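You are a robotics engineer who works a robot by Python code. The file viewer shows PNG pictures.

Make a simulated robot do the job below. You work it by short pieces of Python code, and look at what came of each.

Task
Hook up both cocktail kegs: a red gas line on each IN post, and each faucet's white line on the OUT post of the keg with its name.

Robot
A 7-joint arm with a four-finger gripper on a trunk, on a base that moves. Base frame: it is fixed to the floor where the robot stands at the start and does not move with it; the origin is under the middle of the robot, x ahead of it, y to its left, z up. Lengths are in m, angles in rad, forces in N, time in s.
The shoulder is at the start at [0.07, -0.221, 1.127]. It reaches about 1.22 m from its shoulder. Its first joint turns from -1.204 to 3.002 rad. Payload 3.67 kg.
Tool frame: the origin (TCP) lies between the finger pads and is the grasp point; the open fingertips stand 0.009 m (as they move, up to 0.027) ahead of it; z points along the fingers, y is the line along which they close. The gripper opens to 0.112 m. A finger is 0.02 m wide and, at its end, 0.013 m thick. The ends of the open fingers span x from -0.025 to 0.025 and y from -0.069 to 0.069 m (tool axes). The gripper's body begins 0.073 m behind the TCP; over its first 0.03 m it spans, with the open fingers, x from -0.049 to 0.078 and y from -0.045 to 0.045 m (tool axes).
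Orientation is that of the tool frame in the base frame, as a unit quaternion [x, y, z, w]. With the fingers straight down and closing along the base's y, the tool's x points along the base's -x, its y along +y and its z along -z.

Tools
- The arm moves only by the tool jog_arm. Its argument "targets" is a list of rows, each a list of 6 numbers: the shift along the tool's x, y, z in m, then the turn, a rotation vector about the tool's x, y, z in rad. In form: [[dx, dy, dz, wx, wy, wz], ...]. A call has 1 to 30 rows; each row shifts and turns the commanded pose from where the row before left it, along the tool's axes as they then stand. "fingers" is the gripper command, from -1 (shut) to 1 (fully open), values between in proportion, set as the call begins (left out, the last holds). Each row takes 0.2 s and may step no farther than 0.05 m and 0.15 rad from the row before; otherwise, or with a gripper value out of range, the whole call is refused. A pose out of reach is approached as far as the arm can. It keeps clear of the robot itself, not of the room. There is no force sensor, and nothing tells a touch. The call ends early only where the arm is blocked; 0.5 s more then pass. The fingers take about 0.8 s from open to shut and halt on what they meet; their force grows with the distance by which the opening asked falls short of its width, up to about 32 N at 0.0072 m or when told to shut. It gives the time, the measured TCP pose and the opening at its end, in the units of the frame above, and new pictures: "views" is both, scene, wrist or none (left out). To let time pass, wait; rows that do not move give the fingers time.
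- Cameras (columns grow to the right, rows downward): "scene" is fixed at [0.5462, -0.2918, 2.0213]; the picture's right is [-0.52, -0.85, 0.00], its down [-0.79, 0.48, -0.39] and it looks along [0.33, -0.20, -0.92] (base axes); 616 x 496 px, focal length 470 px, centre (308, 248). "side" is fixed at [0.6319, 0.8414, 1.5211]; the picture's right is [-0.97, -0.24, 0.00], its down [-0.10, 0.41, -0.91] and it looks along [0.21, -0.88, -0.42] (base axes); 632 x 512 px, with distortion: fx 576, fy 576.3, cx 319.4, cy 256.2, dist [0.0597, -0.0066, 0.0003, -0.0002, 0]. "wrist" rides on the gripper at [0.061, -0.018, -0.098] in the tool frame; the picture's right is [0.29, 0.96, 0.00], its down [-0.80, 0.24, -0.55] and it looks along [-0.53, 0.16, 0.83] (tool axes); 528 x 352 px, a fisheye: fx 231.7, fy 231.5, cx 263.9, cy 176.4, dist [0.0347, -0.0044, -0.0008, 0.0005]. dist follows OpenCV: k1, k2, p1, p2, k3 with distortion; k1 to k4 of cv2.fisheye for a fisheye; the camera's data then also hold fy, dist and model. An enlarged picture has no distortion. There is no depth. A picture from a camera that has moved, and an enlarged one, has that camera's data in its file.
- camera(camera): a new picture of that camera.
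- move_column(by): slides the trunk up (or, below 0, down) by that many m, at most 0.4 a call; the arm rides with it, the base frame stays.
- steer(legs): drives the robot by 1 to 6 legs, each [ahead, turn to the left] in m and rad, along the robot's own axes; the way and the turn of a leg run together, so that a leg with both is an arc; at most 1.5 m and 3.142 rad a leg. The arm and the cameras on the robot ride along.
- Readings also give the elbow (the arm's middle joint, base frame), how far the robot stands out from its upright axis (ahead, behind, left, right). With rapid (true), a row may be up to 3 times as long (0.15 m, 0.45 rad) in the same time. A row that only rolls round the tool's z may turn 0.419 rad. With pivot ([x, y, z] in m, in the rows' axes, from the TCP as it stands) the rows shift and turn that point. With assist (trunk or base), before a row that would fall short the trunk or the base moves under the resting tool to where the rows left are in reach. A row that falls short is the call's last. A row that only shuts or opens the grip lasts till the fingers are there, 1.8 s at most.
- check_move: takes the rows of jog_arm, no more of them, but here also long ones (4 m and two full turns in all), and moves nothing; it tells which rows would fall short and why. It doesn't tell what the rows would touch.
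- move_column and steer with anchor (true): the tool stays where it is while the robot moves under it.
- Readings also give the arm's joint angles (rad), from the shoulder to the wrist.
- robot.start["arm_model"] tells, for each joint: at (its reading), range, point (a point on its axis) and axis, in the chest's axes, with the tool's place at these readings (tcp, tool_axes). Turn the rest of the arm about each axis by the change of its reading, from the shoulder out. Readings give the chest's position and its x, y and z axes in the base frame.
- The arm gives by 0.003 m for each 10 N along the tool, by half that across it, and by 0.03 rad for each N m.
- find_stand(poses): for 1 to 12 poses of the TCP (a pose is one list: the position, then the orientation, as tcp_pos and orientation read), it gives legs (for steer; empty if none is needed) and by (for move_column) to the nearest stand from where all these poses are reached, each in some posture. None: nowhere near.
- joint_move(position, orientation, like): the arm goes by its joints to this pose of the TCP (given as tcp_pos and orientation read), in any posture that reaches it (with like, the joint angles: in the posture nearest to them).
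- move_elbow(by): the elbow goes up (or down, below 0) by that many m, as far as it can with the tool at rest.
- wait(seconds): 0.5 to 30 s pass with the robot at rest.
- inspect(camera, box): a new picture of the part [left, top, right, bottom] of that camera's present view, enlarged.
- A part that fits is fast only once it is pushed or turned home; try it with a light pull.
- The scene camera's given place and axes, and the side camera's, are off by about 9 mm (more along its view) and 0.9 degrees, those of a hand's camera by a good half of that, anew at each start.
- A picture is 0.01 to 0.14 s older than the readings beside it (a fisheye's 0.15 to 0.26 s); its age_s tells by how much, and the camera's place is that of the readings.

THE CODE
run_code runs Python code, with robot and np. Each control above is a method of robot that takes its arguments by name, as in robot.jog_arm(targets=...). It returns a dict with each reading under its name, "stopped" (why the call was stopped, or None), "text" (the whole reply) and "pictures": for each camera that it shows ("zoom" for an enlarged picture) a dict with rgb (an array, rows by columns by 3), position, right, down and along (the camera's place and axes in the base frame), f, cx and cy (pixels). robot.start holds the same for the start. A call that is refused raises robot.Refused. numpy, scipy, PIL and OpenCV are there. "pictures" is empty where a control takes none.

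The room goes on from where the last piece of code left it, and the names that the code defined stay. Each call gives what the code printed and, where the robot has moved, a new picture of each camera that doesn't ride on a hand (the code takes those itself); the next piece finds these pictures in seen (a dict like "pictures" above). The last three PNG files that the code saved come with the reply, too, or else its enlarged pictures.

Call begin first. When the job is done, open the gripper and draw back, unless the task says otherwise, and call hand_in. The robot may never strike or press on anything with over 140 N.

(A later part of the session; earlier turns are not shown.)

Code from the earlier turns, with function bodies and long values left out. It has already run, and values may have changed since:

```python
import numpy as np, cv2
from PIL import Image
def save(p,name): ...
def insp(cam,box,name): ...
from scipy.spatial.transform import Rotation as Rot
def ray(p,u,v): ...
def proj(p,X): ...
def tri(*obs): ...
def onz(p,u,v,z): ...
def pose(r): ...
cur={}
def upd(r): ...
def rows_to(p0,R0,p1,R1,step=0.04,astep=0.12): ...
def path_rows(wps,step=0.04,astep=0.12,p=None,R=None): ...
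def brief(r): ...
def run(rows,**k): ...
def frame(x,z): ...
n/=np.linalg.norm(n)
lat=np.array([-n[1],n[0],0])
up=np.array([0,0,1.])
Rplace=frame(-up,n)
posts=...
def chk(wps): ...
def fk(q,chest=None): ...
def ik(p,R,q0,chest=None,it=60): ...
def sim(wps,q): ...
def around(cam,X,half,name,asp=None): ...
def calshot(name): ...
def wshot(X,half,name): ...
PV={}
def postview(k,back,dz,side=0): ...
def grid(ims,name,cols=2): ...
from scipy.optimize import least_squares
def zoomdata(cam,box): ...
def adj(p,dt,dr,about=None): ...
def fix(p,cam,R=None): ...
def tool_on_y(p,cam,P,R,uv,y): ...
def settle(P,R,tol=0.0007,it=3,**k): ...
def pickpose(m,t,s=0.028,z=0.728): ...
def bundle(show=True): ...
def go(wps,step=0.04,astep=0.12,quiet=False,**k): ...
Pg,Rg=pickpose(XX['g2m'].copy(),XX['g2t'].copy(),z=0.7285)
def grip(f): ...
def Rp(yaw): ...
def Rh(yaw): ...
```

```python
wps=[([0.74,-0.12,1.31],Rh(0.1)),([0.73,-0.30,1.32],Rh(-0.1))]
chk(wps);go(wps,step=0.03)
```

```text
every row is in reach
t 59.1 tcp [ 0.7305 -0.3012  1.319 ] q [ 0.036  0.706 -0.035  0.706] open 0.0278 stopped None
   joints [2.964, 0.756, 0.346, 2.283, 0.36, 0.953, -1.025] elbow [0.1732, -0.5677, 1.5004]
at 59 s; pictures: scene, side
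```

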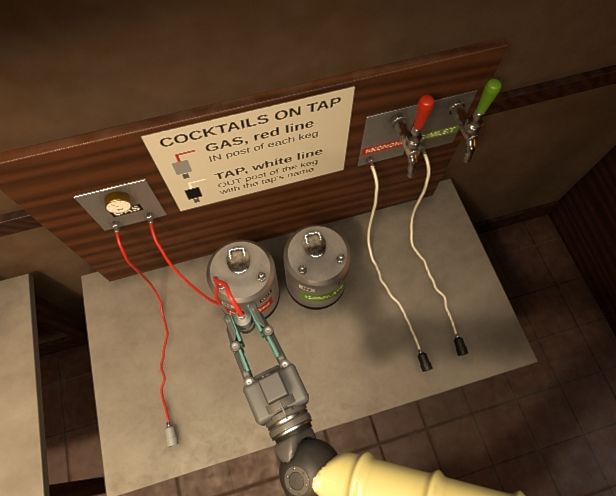

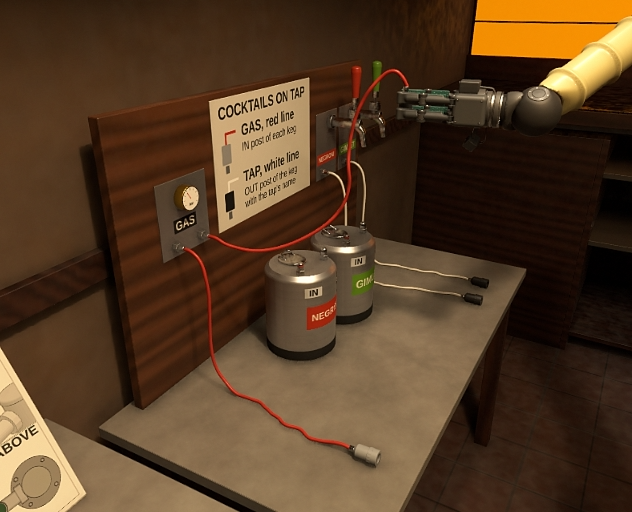

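```python
G=posts['G_in']
wps=[([0.80,-0.46,1.30],Rplace),(G+0.06*n+0.30*up,Rplace),(G+0.06*n+0.14*up,Rplace)]
chk(wps);go(wps,step=0.025)
insp('scene',[130,180,380,380],'a.png');insp('side',[180,140,440,350],'b.png')
```

```text
every row is in reach
t 64.5 tcp [ 0.946  -0.5117  1.0943] q [ 0.098  0.701 -0.097  0.7  ] open 0.0278 stopped None
   joints [2.197, 0.99, 0.637, 1.738, -0.087, 0.885, -1.016] elbow [0.3331, -0.6441, 1.2814]
at 65 s; pictures: scene, side, a.png, b.png
```

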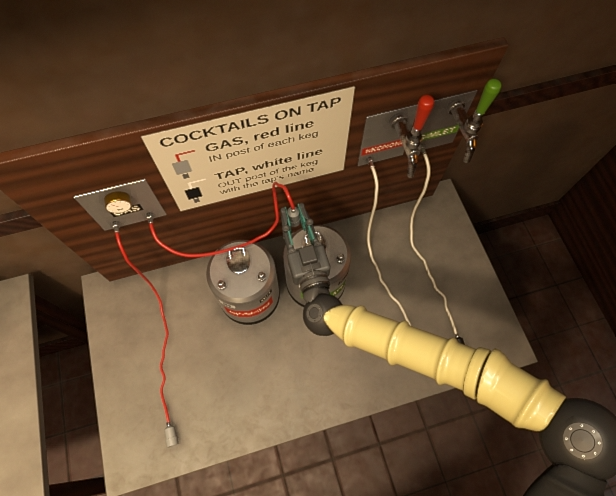

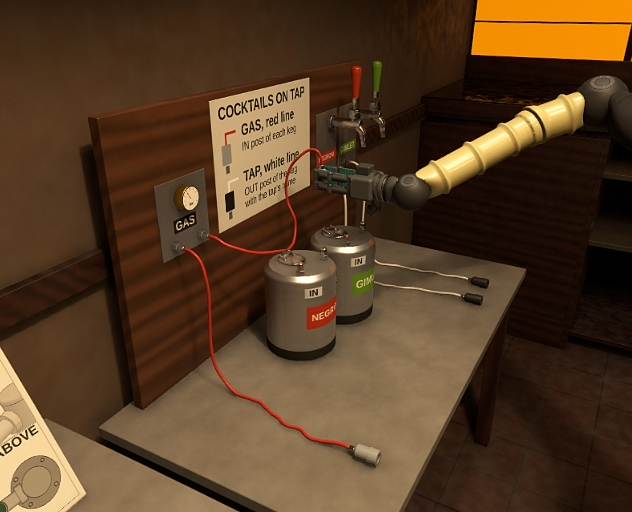

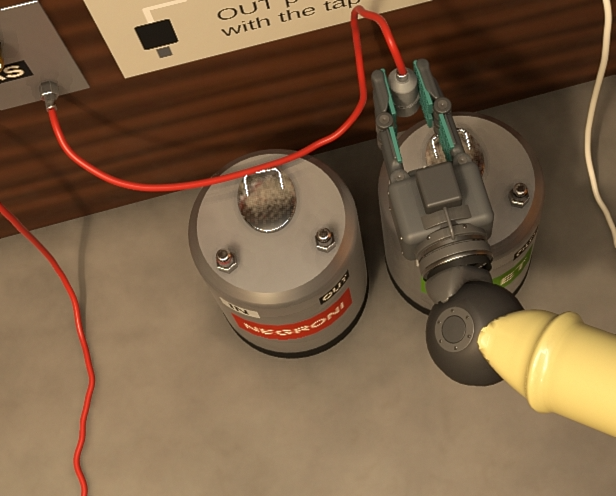

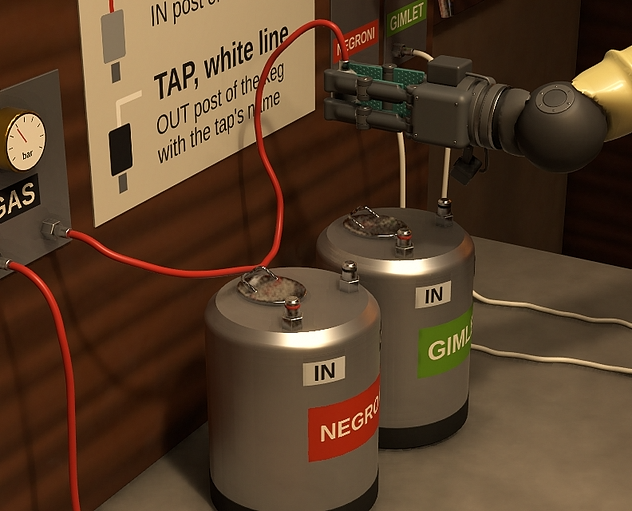

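```python
mouth_t=np.array([0.028,0,0.015])
def tcp_for(post,dz,R=Rplace,m=None): 
    m=mouth_t if m is None else m
    return post+dz*up-R.apply(m)
go([(tcp_for(G,0.075),Rplace),(tcp_for(G,0.015),Rplace)],step=0.015)
def views(post):
    w=around('wrist',post+0.02*up,65,'a.png');s=around('side',post+0.02*up,53,'b.png');c=around('scene',post+0.02*up,52,'c.png')
    return fix(w,'wrist'),fix(s,'side'),fix(c,'scene')
w,s,c=views(G)
M=cur['p']+cur['R'].apply(mouth_t)
for q in (w,s,c): print(proj(q,G),proj(q,M),proj(q,M+0.062*cur['R'].apply([-1,0,0])))
```

```text
t 67.6 tcp [ 0.8746 -0.4871  1.0005] q [ 0.095  0.701 -0.093  0.701] open 0.0278 stopped None
   joints [2.121, 1.058, 0.593, 1.909, -0.239, 1.056, -0.941] elbow [0.3189, -0.665, 1.2439]
[332.9047 141.2893] [308.7077 273.8975] [192.6302 599.8156]
[324.7086 312.2214] [326.002  277.3519] [329.4258 139.8266]
[293.8223 264.09  ] [288.4301 254.0957] [287.5985 196.9689]
at 68 s; pictures: scene, side, a.png, b.png, c.png
```

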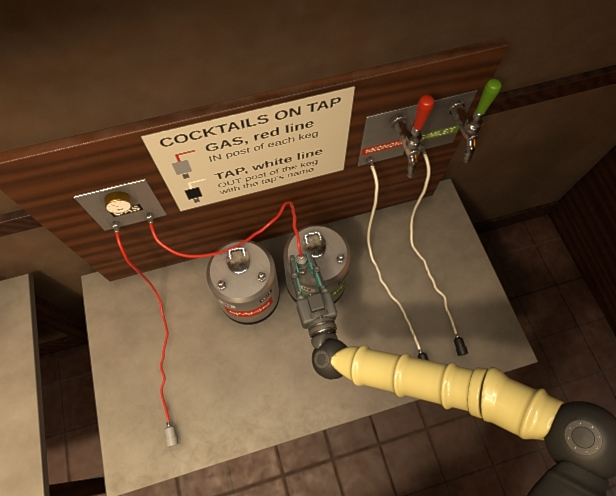

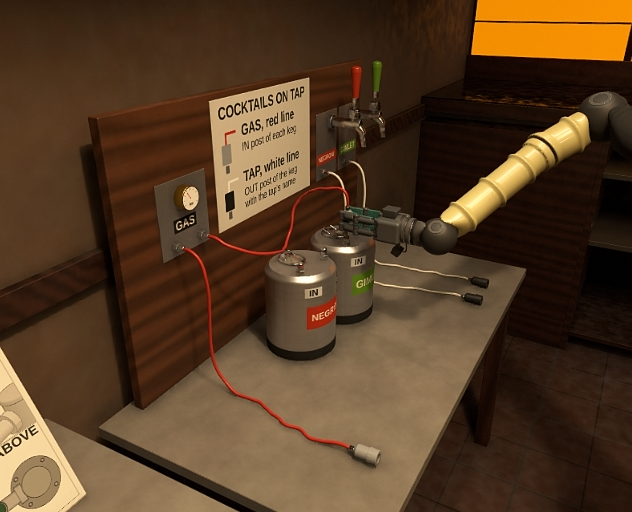

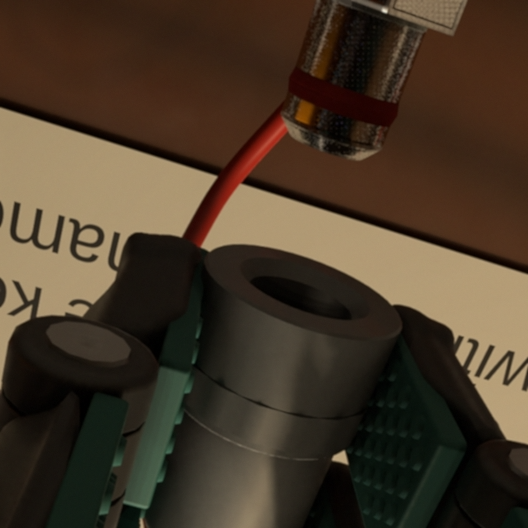

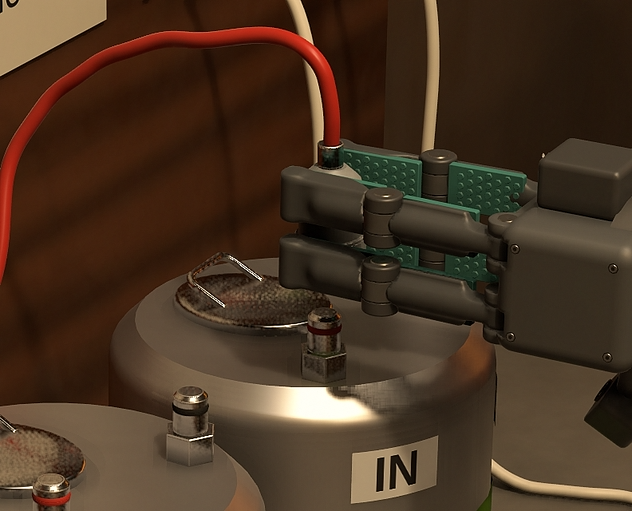

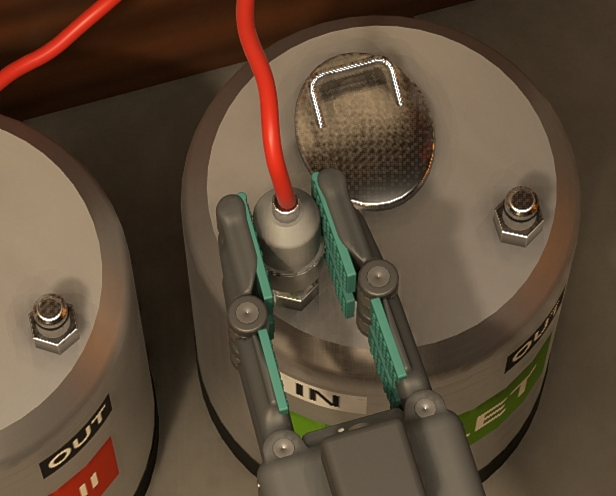

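```python
w2=fix(around('wrist',cur['p']+cur['R'].apply([0.01,0,0.014]),100,'w2.png'),'wrist')
def circ(C,ax,r,N=90):
    ax=ax/np.linalg.norm(ax);a=np.cross(ax,[0.3,0.5,0.1]);a/=np.linalg.norm(a);b=np.cross(ax,a);t=np.linspace(0,2*np.pi,N)
    return C+r*(np.outer(np.cos(t),a)+np.outer(np.sin(t),b))
def overlay(q,curves,scale=2,gain=1.6,crop=None):
    im=np.clip(255*(q['rgb']/255.)**(1/gain),0,255).astype(np.uint8);im=cv2.resize(im,None,fx=scale,fy=scale,interpolation=cv2.INTER_CUBIC)
    for pts,col in curves:
        for X in pts:
            uv=(proj(q,X)+0.5)*scale-0.5
            if np.all(np.abs(uv)<1e4): cv2.circle(im,(int(round(uv[0])),int(round(uv[1]))),1,col,-1)
    return im
Image.fromarray(overlay(w,[])).save('a.png');Image.fromarray(overlay(w2,[])).save('b.png')
```

```text
at 68 s; pictures: w2.png, a.png, b.png
```

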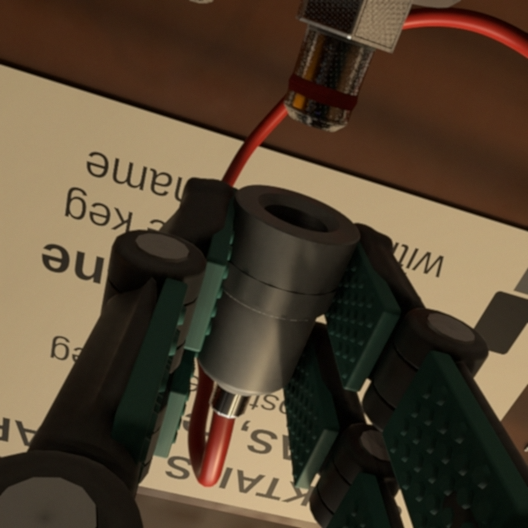

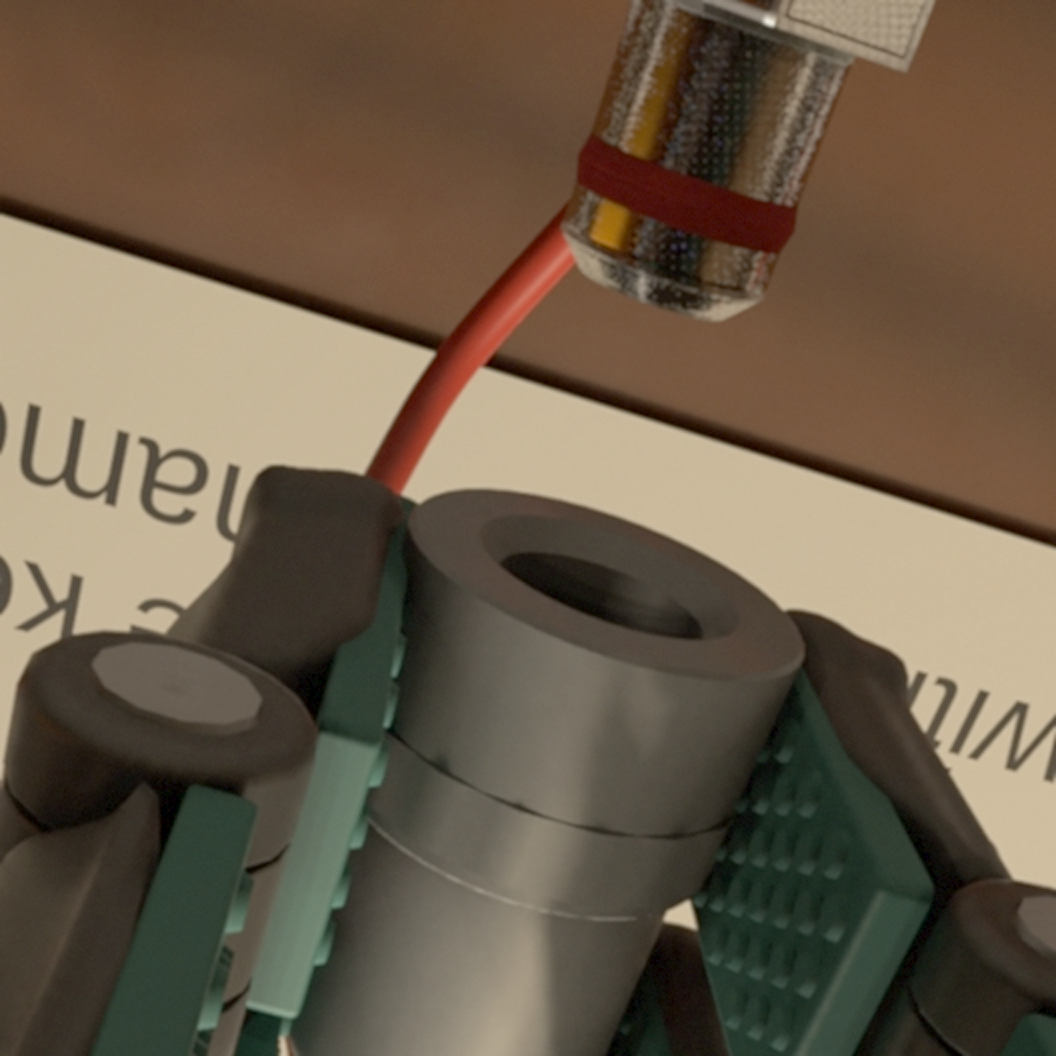

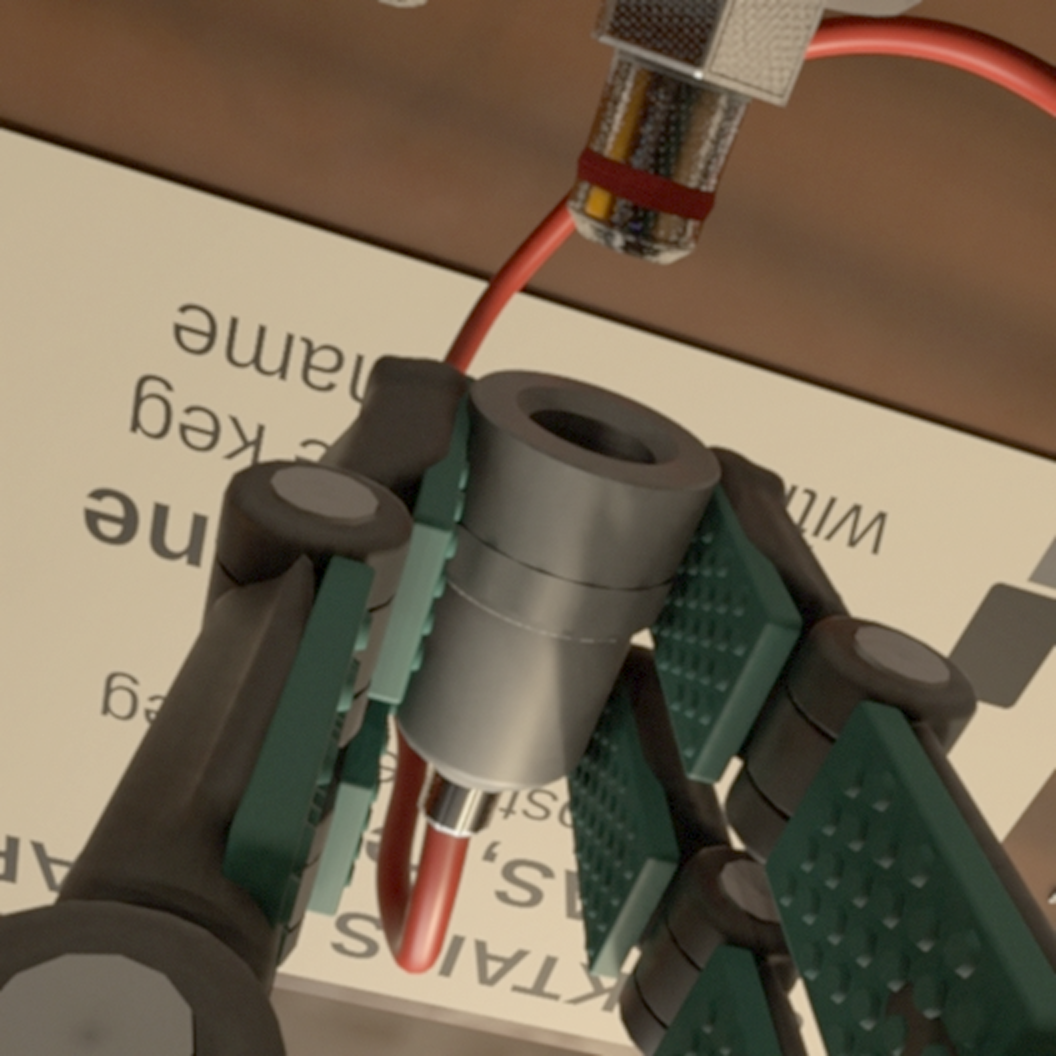

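```python
def fitconn(w,rim,pts,r0=0.0148,L0=0.061,sr=0.0003,sL=0.001):
    P,R=cur['p'],cur['R']
    def model(x):
        M=P+R.apply(x[:3]);ax=R.apply(np.array([-1,x[3],x[4]])/np.linalg.norm([1,x[3],x[4]]));return M,ax
    def res(x):
        M,ax=model(x);out=[(x[5]-r0)/sr,(x[6]-L0)/sL,x[1]/0.001,x[3]/0.02]
        C=np.array([proj(w,X) for X in circ(M,ax,x[5],120)])
        for uv in rim:
            d=C[1:]-C[:-1];t=np.clip(((uv-C[:-1])*d).sum(1)/(d*d).sum(1),0,1);e=np.linalg.norm(C[:-1]+d*t[:,None]-uv,axis=1).min();out.append(e/1.2)
        for q,uv,sg in pts: out+=list((proj(q,M+ax*x[6])-uv)/sg)
        return np.array(out)
    sol=least_squares(res,[0.026,0,0.015,0,0,r0,L0],x_scale=[1e-3]*3+[.02]*2+[1e-3]*2,diff_step=None);x=sol.x
    print('mouth',x[:3],'tilt',x[3:5],'r,L',x[5:],'cost',sol.cost);return x,model(x)
rim=np.array([(408,522),(440,494),(485,489),(560,500),(640,526),(720,565),(780,607),(804,650),(780,674),(720,680),(640,666),(560,640),(480,598),(425,555)])/2-0.25
x,(M,ax)=fitconn(w,rim,[(w2,np.array([453,822])/2,1.5),(s,(331,144),1.5),(c,(286,202),2)])
Gm,e=tri((w,656/2,296/2),(s,324,313));print('post now',Gm,e,'model',G,'mouth',M,'axis',ax,'diff n,lat',(Gm-M)@n,(Gm-M)@lat)
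def showfit(M,ax,G,name='a.png',qs=None):
    cv=[(circ(M,ax,0.0148),(0,255,0)),(circ(M,ax,0.0094),(0,255,0)),(circ(M+0.061*ax,ax,0.005,30),(0,255,255)),(circ(M+0.043*ax,ax,0.0134),(0,255,255)),(circ(G,up,0.005,30),(255,255,0)),(circ(G-0.003*up,up,0.0074,40),(255,255,0)),(circ(G-0.018*up,up,0.0074,40),(255,255,0))]
    grid([overlay(q,cv,scale=1) for q in qs],name)
showfit(M,ax,Gm,qs=[w,w2,s,c])
```

```text
mouth [ 0.0266 -0.0005  0.0119] tilt [0.0024 0.0308] r,L [0.0146 0.06  ] cost 5.686010735856541
post now [ 0.89   -0.4939  0.9555] [0.0007, 0.0007] model [ 0.8898 -0.4939  0.9552] mouth [ 0.886  -0.4906  0.9738] axis [ 0.03   -0.0086  0.9995] diff n,lat 0.004734569947789314 -0.002101506551024029
at 68 s; pictures: a.png
```

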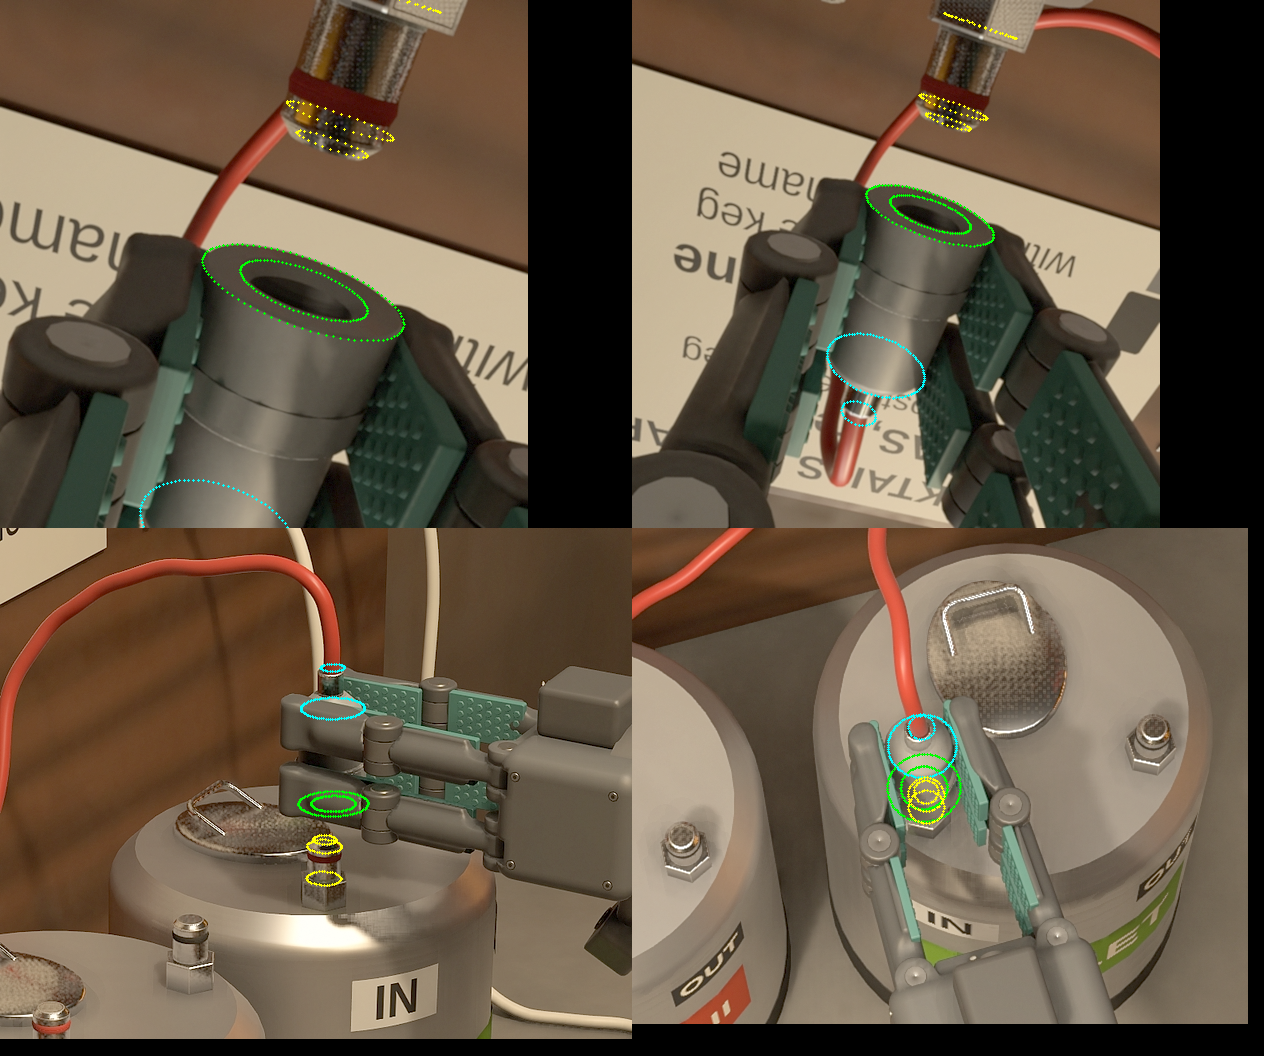

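```python
mouth_t=x[:3].copy(); ax_t=np.array([-1,x[3],x[4]]);ax_t/=np.linalg.norm(ax_t)
def upright(R,ax_t,frac=1.0):
    a=R.apply(ax_t);v=np.cross(a,up);return Rot.from_rotvec(v*frac)*R
Ri=upright(Rplace,ax_t,0.8)
Gt=G-0.0005*lat
go([(tcp_for(Gt,0.012,Ri),Ri)],step=0.005,astep=0.02)
go([(tcp_for(Gt,0.003,Ri),Ri)],step=0.005)
def state(G):
    M=cur['p']+cur['R'].apply(mouth_t);ax=cur['R'].apply(ax_t);d=M-G
    print('mouth-post  n %.4f lat %.4f up %.4f'%(d@n,d@lat,d[2]),'axis',ax);return M,ax
M,ax=state(Gt)
w,s,c=views(G)
showfit(M,ax,Gt,'c.png',qs=[w,s])
```

```text
t 69.2 tcp [ 0.8767 -0.4908  0.9925] q [ 0.096  0.692 -0.1    0.708] open 0.0278 stopped None
   joints [2.094, 1.047, 0.595, 1.892, -0.267, 1.08, -0.916] elbow [0.3256, -0.6594, 1.2391]
t 70.7 tcp [ 0.8801 -0.4922  0.9822] q [ 0.096  0.692 -0.094  0.709] open 0.0278 stopped None
   joints [2.077, 1.045, 0.597, 1.88, -0.29, 1.075, -0.89] elbow [0.3292, -0.6622, 1.237]
mouth-post  n 0.0027 lat -0.0008 up 0.0007 axis [ 0.0062 -0.0054  1.    ]
at 71 s; pictures: scene, side, a.png, b.png, c.png
```

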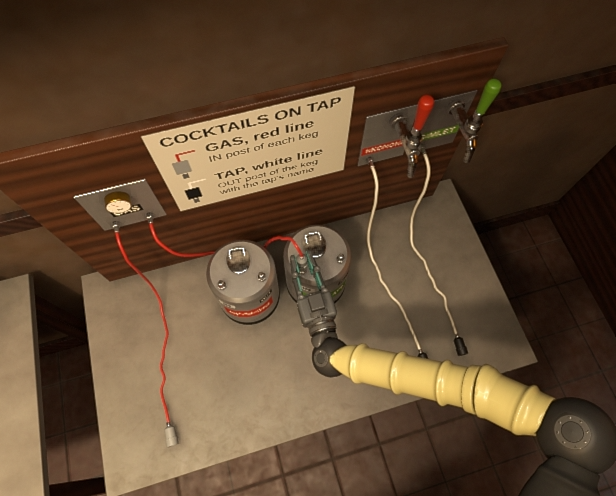

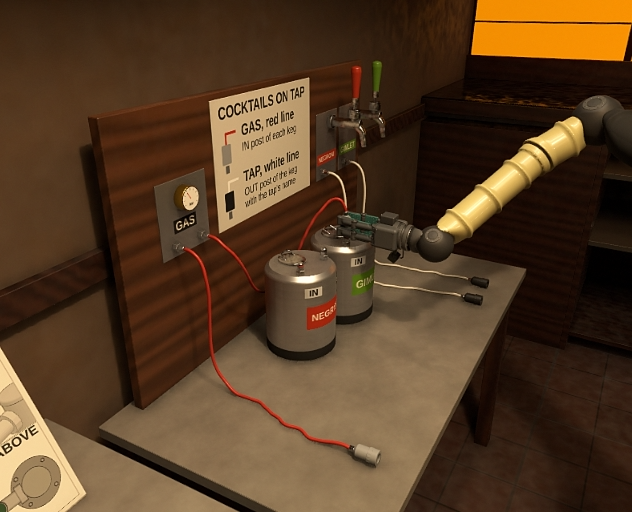

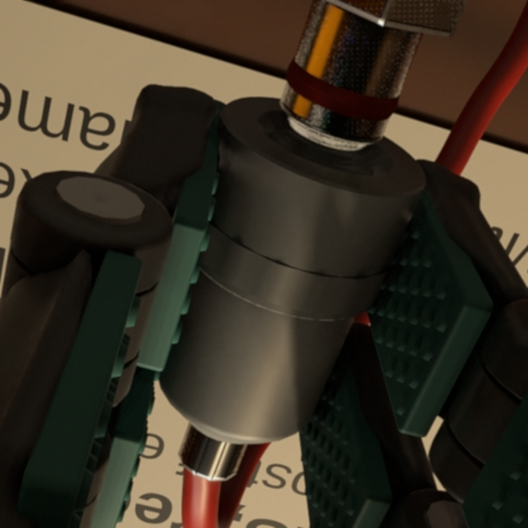

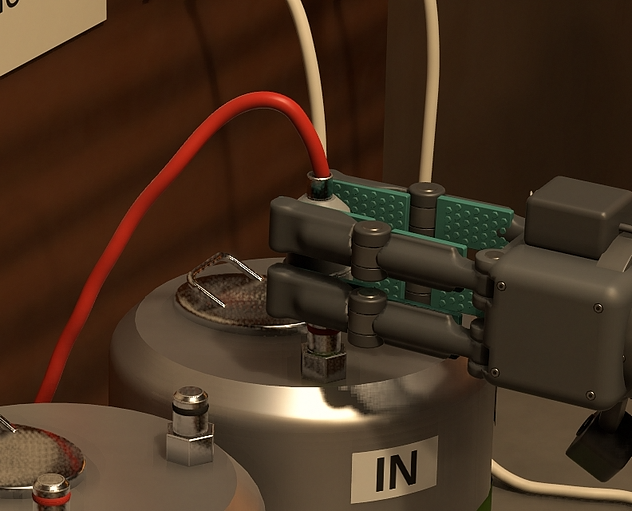

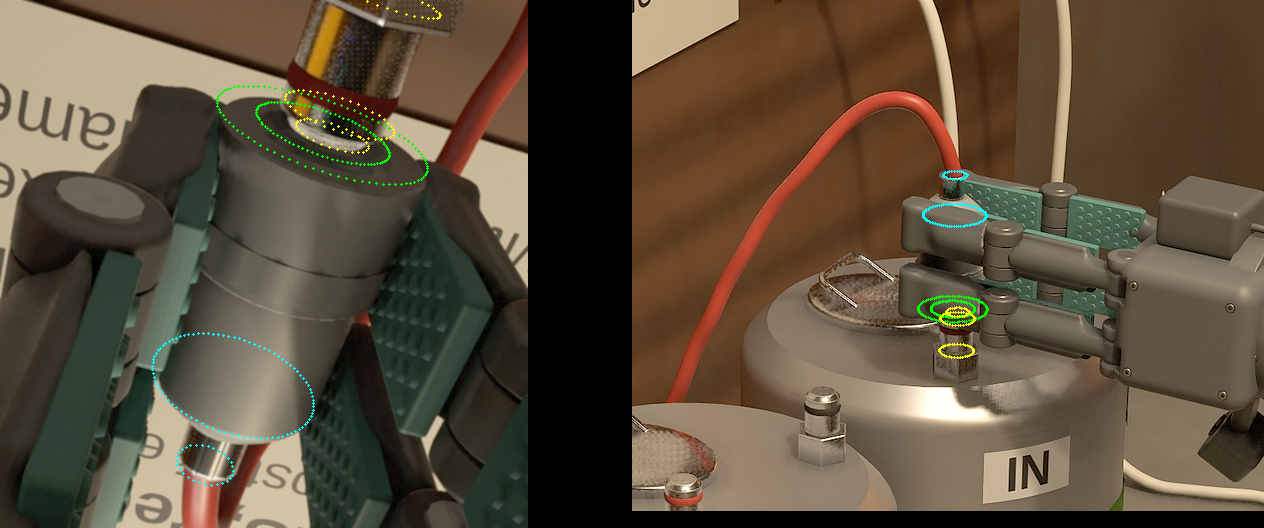

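```python
for i in range(3):
    upd(robot.wait(seconds=0.7));brief(cur['r']);M,ax=state(Gt)
w,s,c=views(G)
print(cur['R'].inv().apply(w['position']-cur['p']))
showfit(M,ax,Gt,'c.png',qs=[w,s])
```

```text
t 71.4 tcp [ 0.8801 -0.4922  0.9822] q [ 0.095  0.693 -0.094  0.709] open 0.0278 stopped None
   joints [2.077, 1.045, 0.597, 1.88, -0.29, 1.075, -0.89] elbow [0.3292, -0.6622, 1.237]
mouth-post  n 0.0027 lat -0.0008 up 0.0007 axis [ 0.0078 -0.0042  1.    ]
t 72.1 tcp [ 0.8801 -0.4922  0.9822] q [ 0.095  0.692 -0.093  0.709] open 0.0278 stopped None
   joints [2.077, 1.045, 0.597, 1.88, -0.29, 1.075, -0.89] elbow [0.3292, -0.6622, 1.237]
mouth-post  n 0.0027 lat -0.0007 up 0.0007 axis [ 0.0062 -0.0054  1.    ]
t 72.8 tcp [ 0.8802 -0.4922  0.9822] q [ 0.096  0.692 -0.095  0.709] open 0.0278 stopped None
   joints [2.077, 1.045, 0.597, 1.88, -0.29, 1.075, -0.89] elbow [0.3292, -0.6622, 1.237]
mouth-post  n 0.0028 lat -0.0008 up 0.0007 axis [ 0.0063 -0.0041  1.    ]
[ 0.0601 -0.0219 -0.1062]
at 73 s; pictures: scene, side, a.png, b.png, c.png
```

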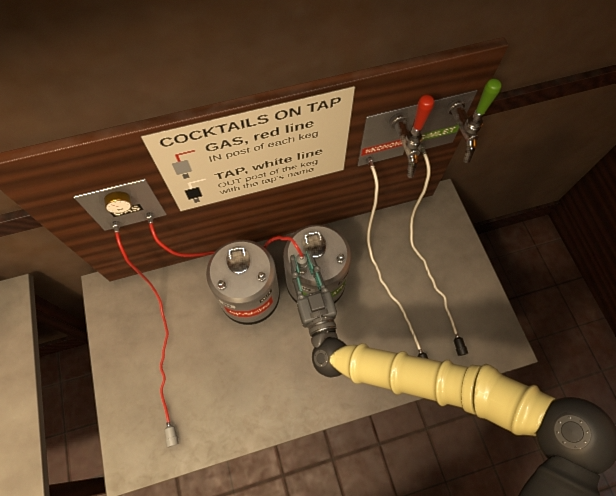

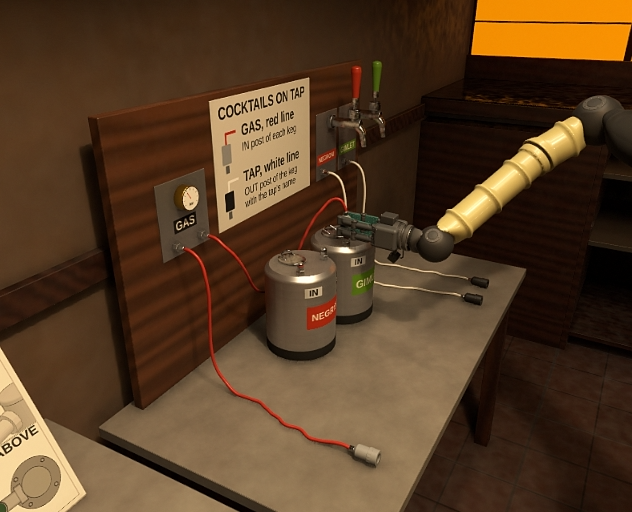

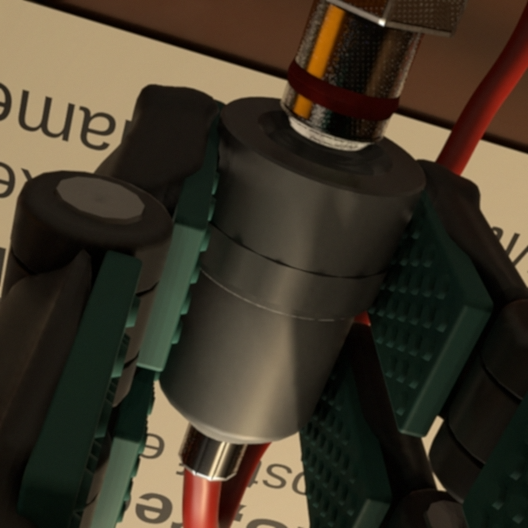

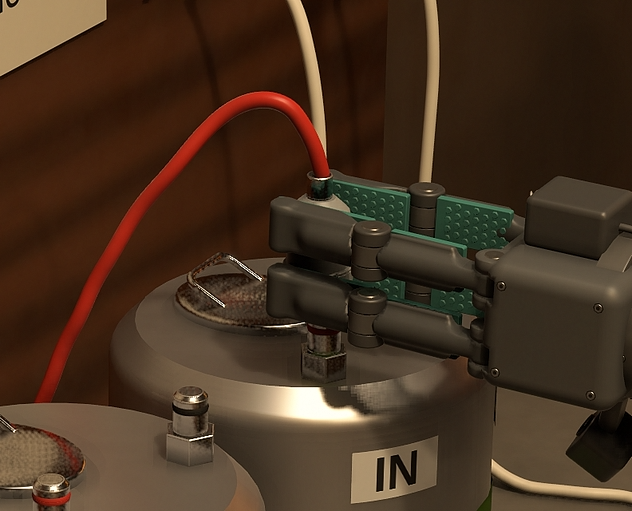

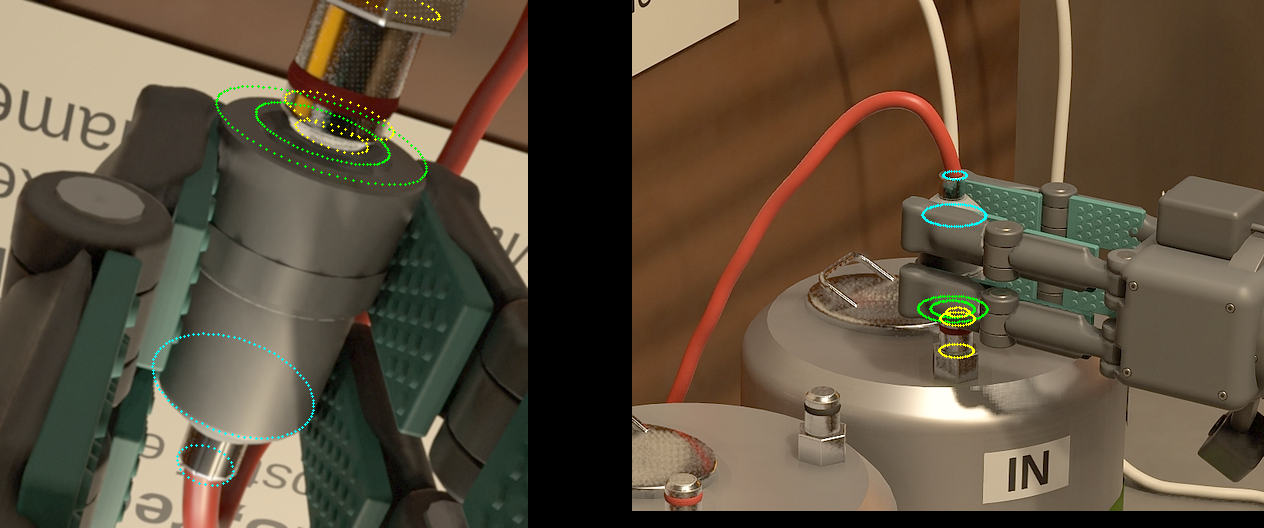

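```python
def rel(dn=0,dl=0,du=0,step=0.003,quiet=False,hold=0.6,**k):
    d=dn*n+dl*lat+du*up;N=int(max(1,np.ceil(np.linalg.norm(d)/step)))
    row=[float(v) for v in cur['R'].inv().apply(d/N)]+[0,0,0]
    r=upd(robot.jog_arm(targets=[row]*N,**k));st=r['stopped']
    if st: print('STOPPED',r['text'])
    upd(robot.wait(seconds=hold))
    if not quiet: brief(cur['r'])
    return st
rel(dn=-0.003,dl=0.0009)
M,ax=state(Gt)
w,s,c=views(G)
showfit(M,ax,Gt,'c.png',qs=[w,s])
```

```text
t 74.9 tcp [ 0.8769 -0.4891  0.9841] q [ 0.094  0.69  -0.095  0.711] open 0.0278 stopped None
   joints [2.065, 1.052, 0.613, 1.888, -0.297, 1.086, -0.902] elbow [0.325, -0.6633, 1.2317]
mouth-post  n -0.0011 lat 0.0013 up 0.0027 axis [ 0.0011 -0.0004  1.    ]
at 75 s; pictures: scene, side, a.png, b.png, c.png
```

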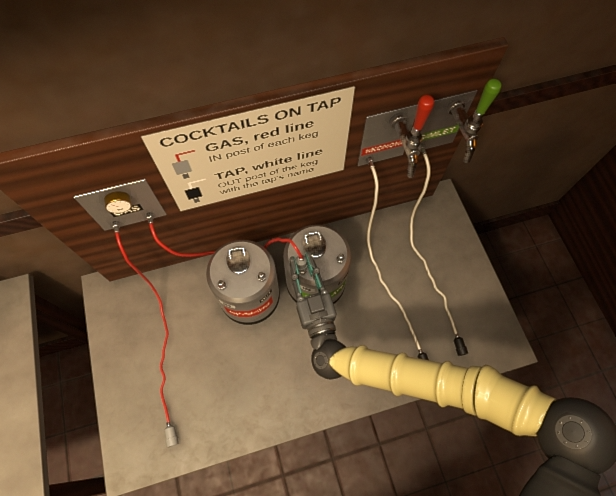

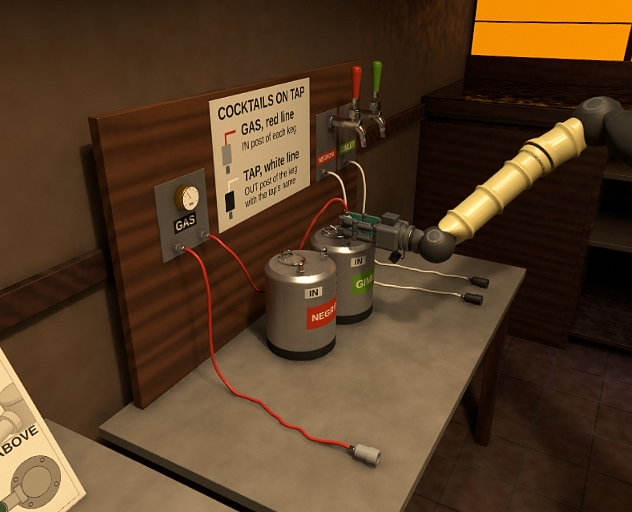

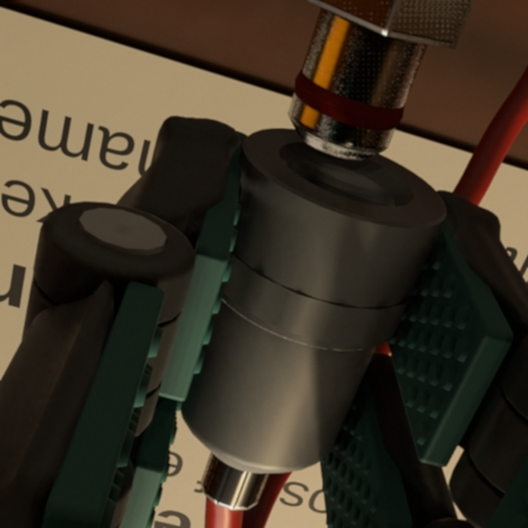

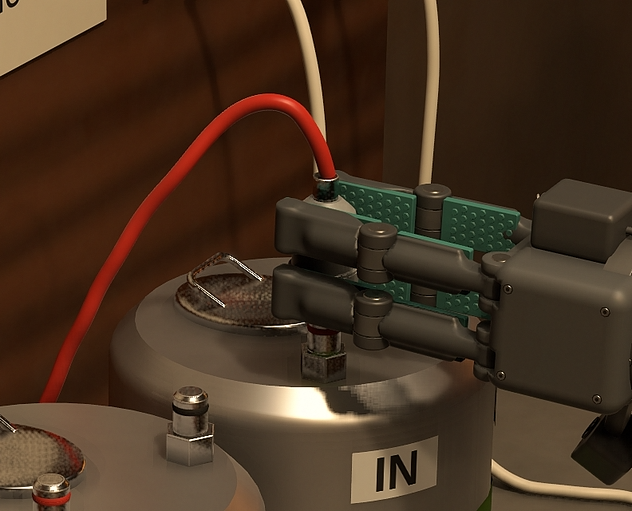

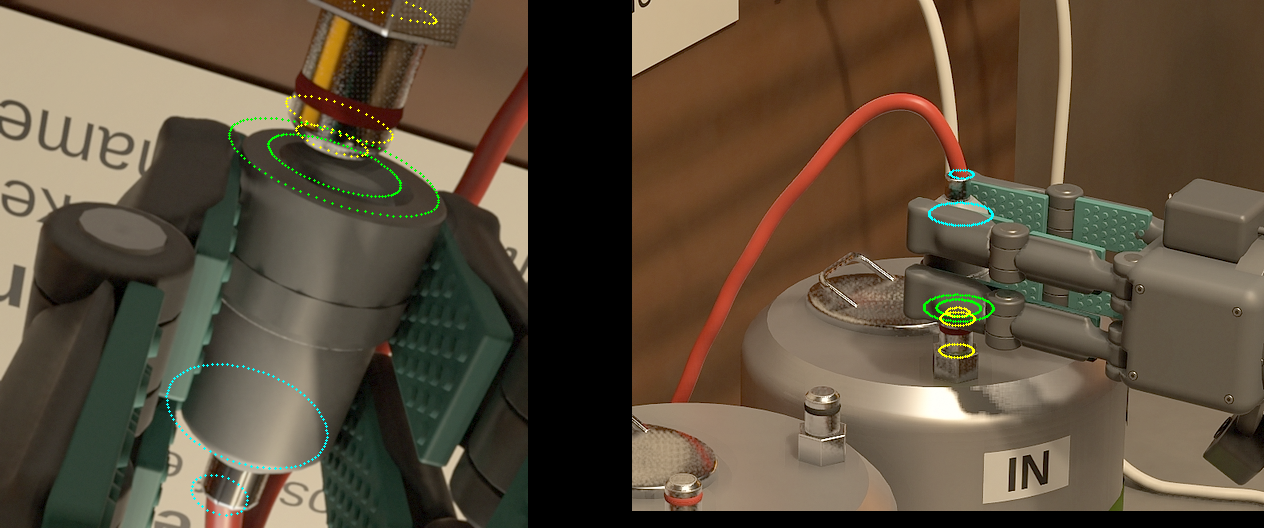

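```python
rel(dn=0.0003,dl=-0.0013,du=-0.002)
state(Gt)
rel(du=-0.008,step=0.002)
M,ax=state(Gt)
w,s,c=views(G)
```

```text
t 76.0 tcp [ 0.8768 -0.4897  0.9829] q [ 0.094  0.69  -0.095  0.711] open 0.0278 stopped None
   joints [2.063, 1.052, 0.611, 1.887, -0.298, 1.084, -0.899] elbow [0.3275, -0.6627, 1.2306]
mouth-post  n -0.0010 lat 0.0007 up 0.0015 axis [ 0.0011 -0.0004  1.    ]
t 77.6 tcp [ 0.8766 -0.4897  0.9769] q [ 0.094  0.689 -0.097  0.712] open 0.0278 stopped None
   joints [2.051, 1.049, 0.609, 1.881, -0.311, 1.093, -0.888] elbow [0.3312, -0.6636, 1.2282]
mouth-post  n -0.0011 lat 0.0005 up -0.0045 axis [-0.0013  0.0027  1.    ]
at 78 s; pictures: scene, side, a.png, b.png, c.png
```

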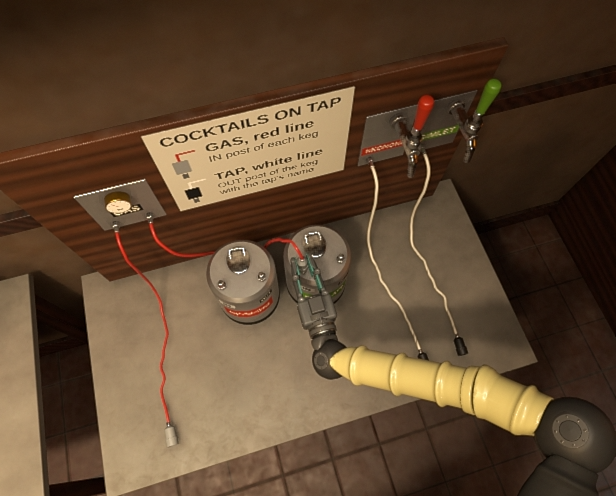

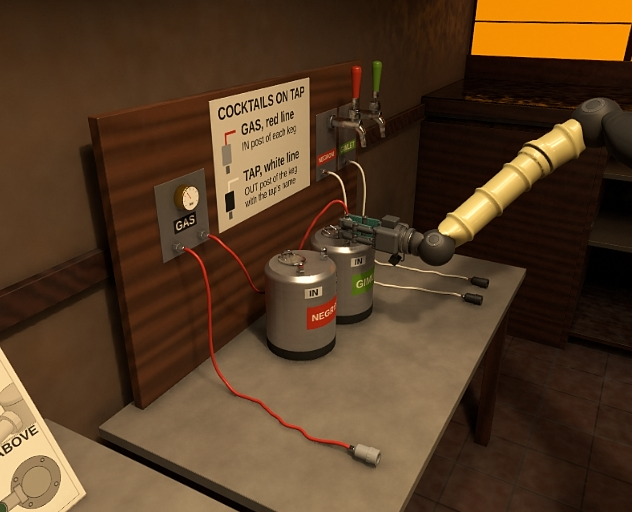

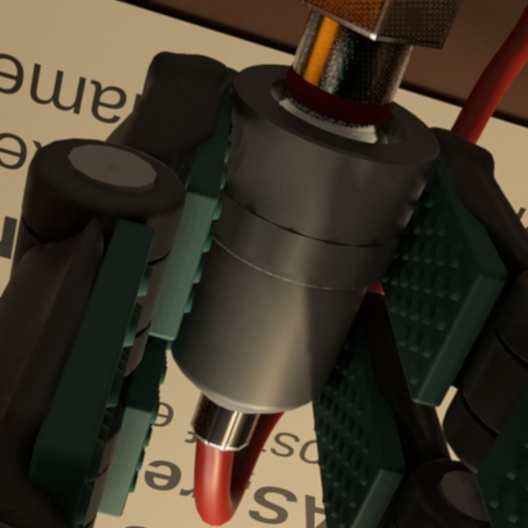

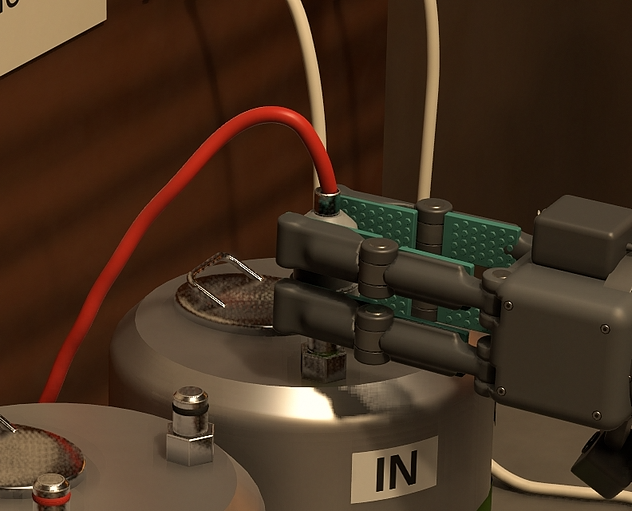

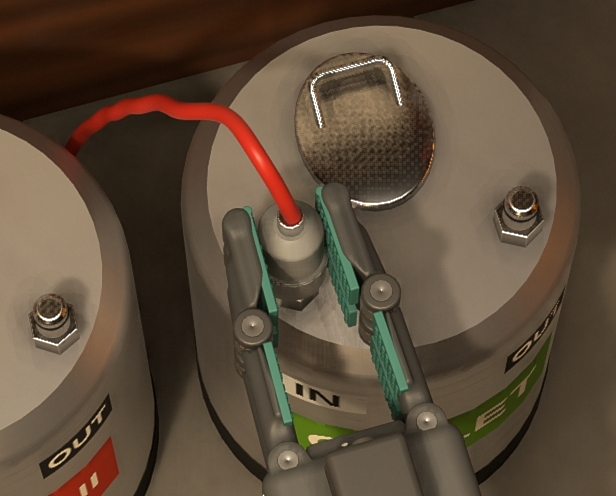

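```python
ims=[]
def wz(G,half=70):
    p=around('wrist',G+0.002*up,half,'tmp.png');return overlay(p,[],scale=1)
for i in range(4):
    rel(du=-0.004,step=0.002,quiet=True);print(cur['p'],cur['r']['opening']);state(Gt);ims.append(wz(G))
grid(ims,'a.png')
around('side',G+0.02*up,53,'b.png');
```

```text
[ 0.8753 -0.4907  0.9721] 0.0278
mouth-post  n -0.0020 lat -0.0008 up -0.0093 axis [-0.0039  0.0045  1.    ]
[ 0.8766 -0.4907  0.9692] 0.0278
mouth-post  n -0.0008 lat -0.0005 up -0.0122 axis [-0.0011  0.0041  1.    ]
[ 0.8756 -0.4921  0.9688] 0.0278
mouth-post  n -0.0013 lat -0.0021 up -0.0125 axis [-0.0067  0.0048  1.    ]
[ 0.8761 -0.4917  0.9681] 0.0278
mouth-post  n -0.0007 lat -0.0016 up -0.0131 axis [-0.0121  0.007   0.9999]
at 83 s; pictures: scene, side, tmp.png, a.png, b.png
```

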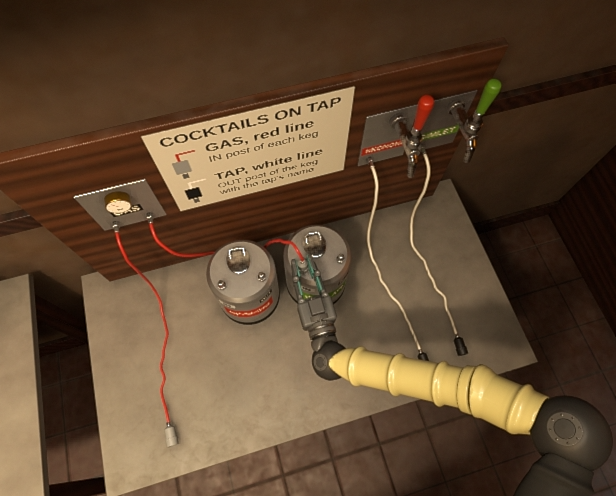

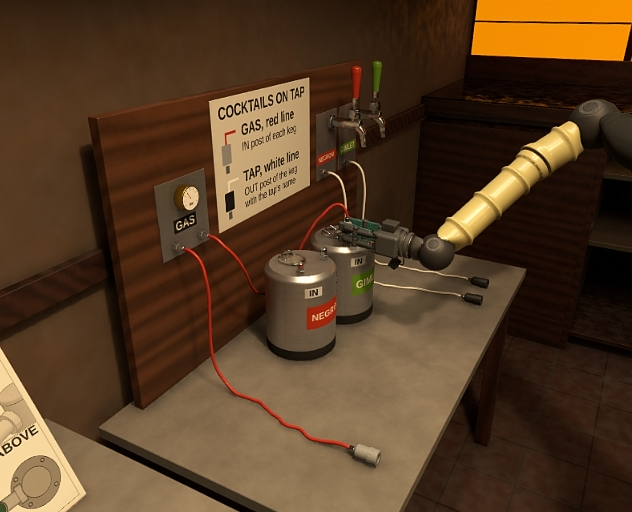

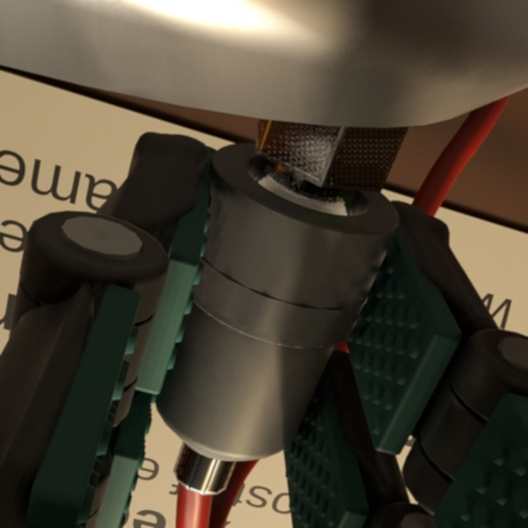

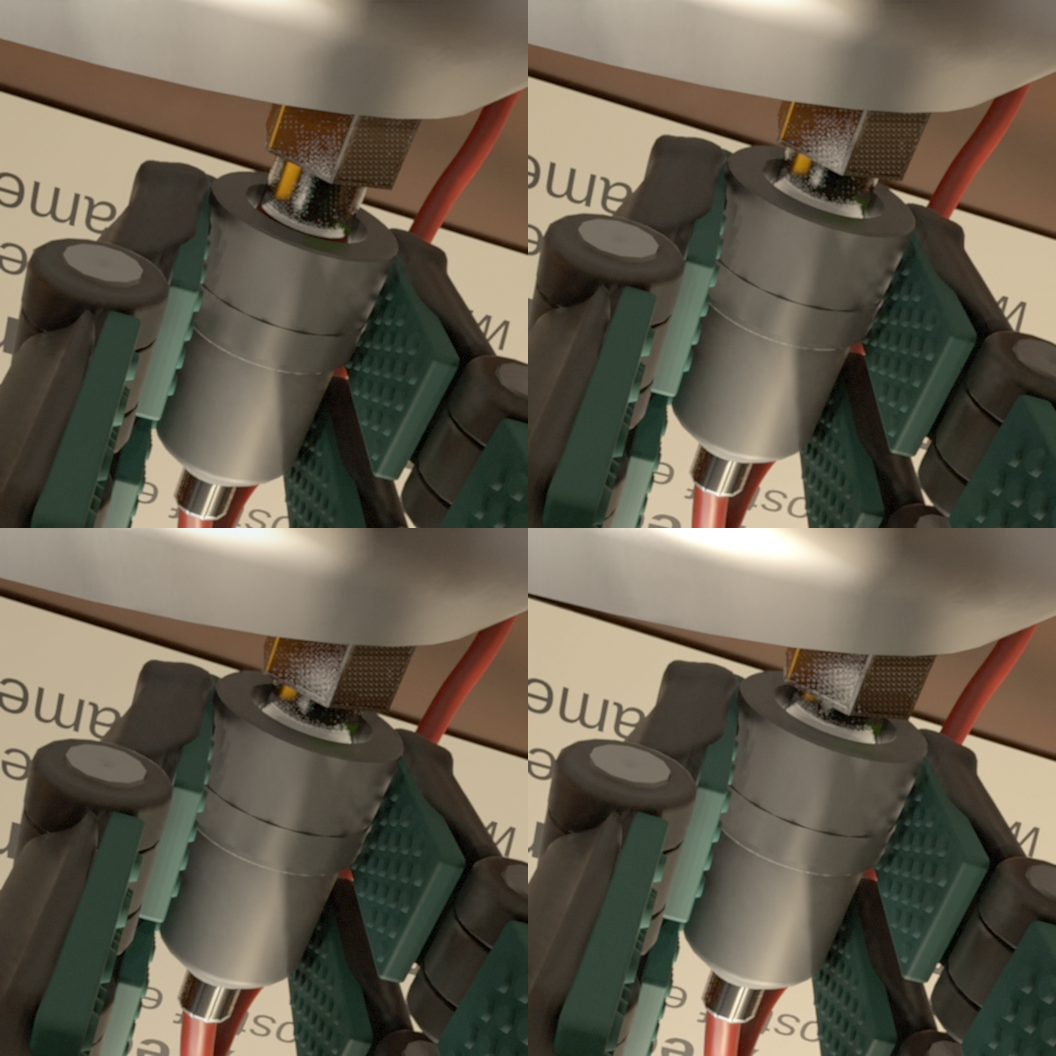

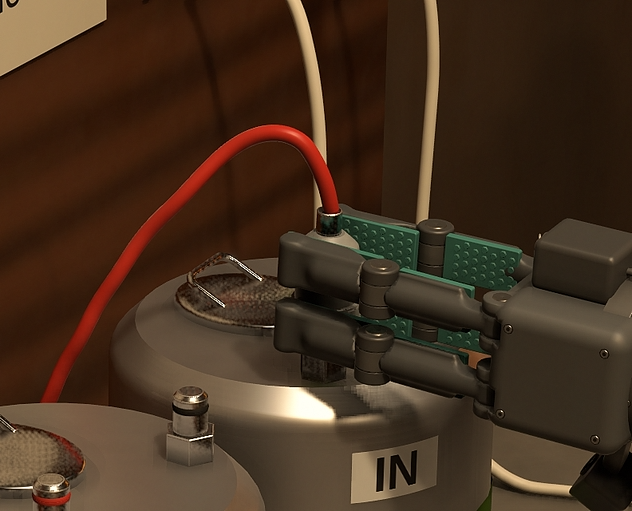

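```python
pz=PV[('G_in',0.05,0.05,0)];q=fix(pz[2],'wrist',pz[1])
for dz in (0,0.016,0.018,0.02): print(dz,proj(q,G-dz*up))
ims=[]
for i in range(2):
    rel(du=-0.003,step=0.0015,quiet=True);print(cur['p'],cur['r']['opening']);state(Gt);ims.append(wz(G))
grid(ims,'a.png')
around('side',G+0.02*up,53,'b.png');
```

```text
0 [192.3039 431.7605]
0.016 [237.1652 288.4752]
0.018 [243.1683 269.3015]
0.02 [249.2662 249.825 ]
[ 0.8764 -0.4911  0.9649] 0.0278
mouth-post  n -0.0008 lat -0.0009 up -0.0164 axis [-0.0067  0.0048  1.    ]
[ 0.8764 -0.491   0.9647] 0.0278
mouth-post  n -0.0006 lat -0.0008 up -0.0165 axis [-0.0123  0.0056  0.9999]
at 85 s; pictures: scene, side, tmp.png, a.png, b.png
```

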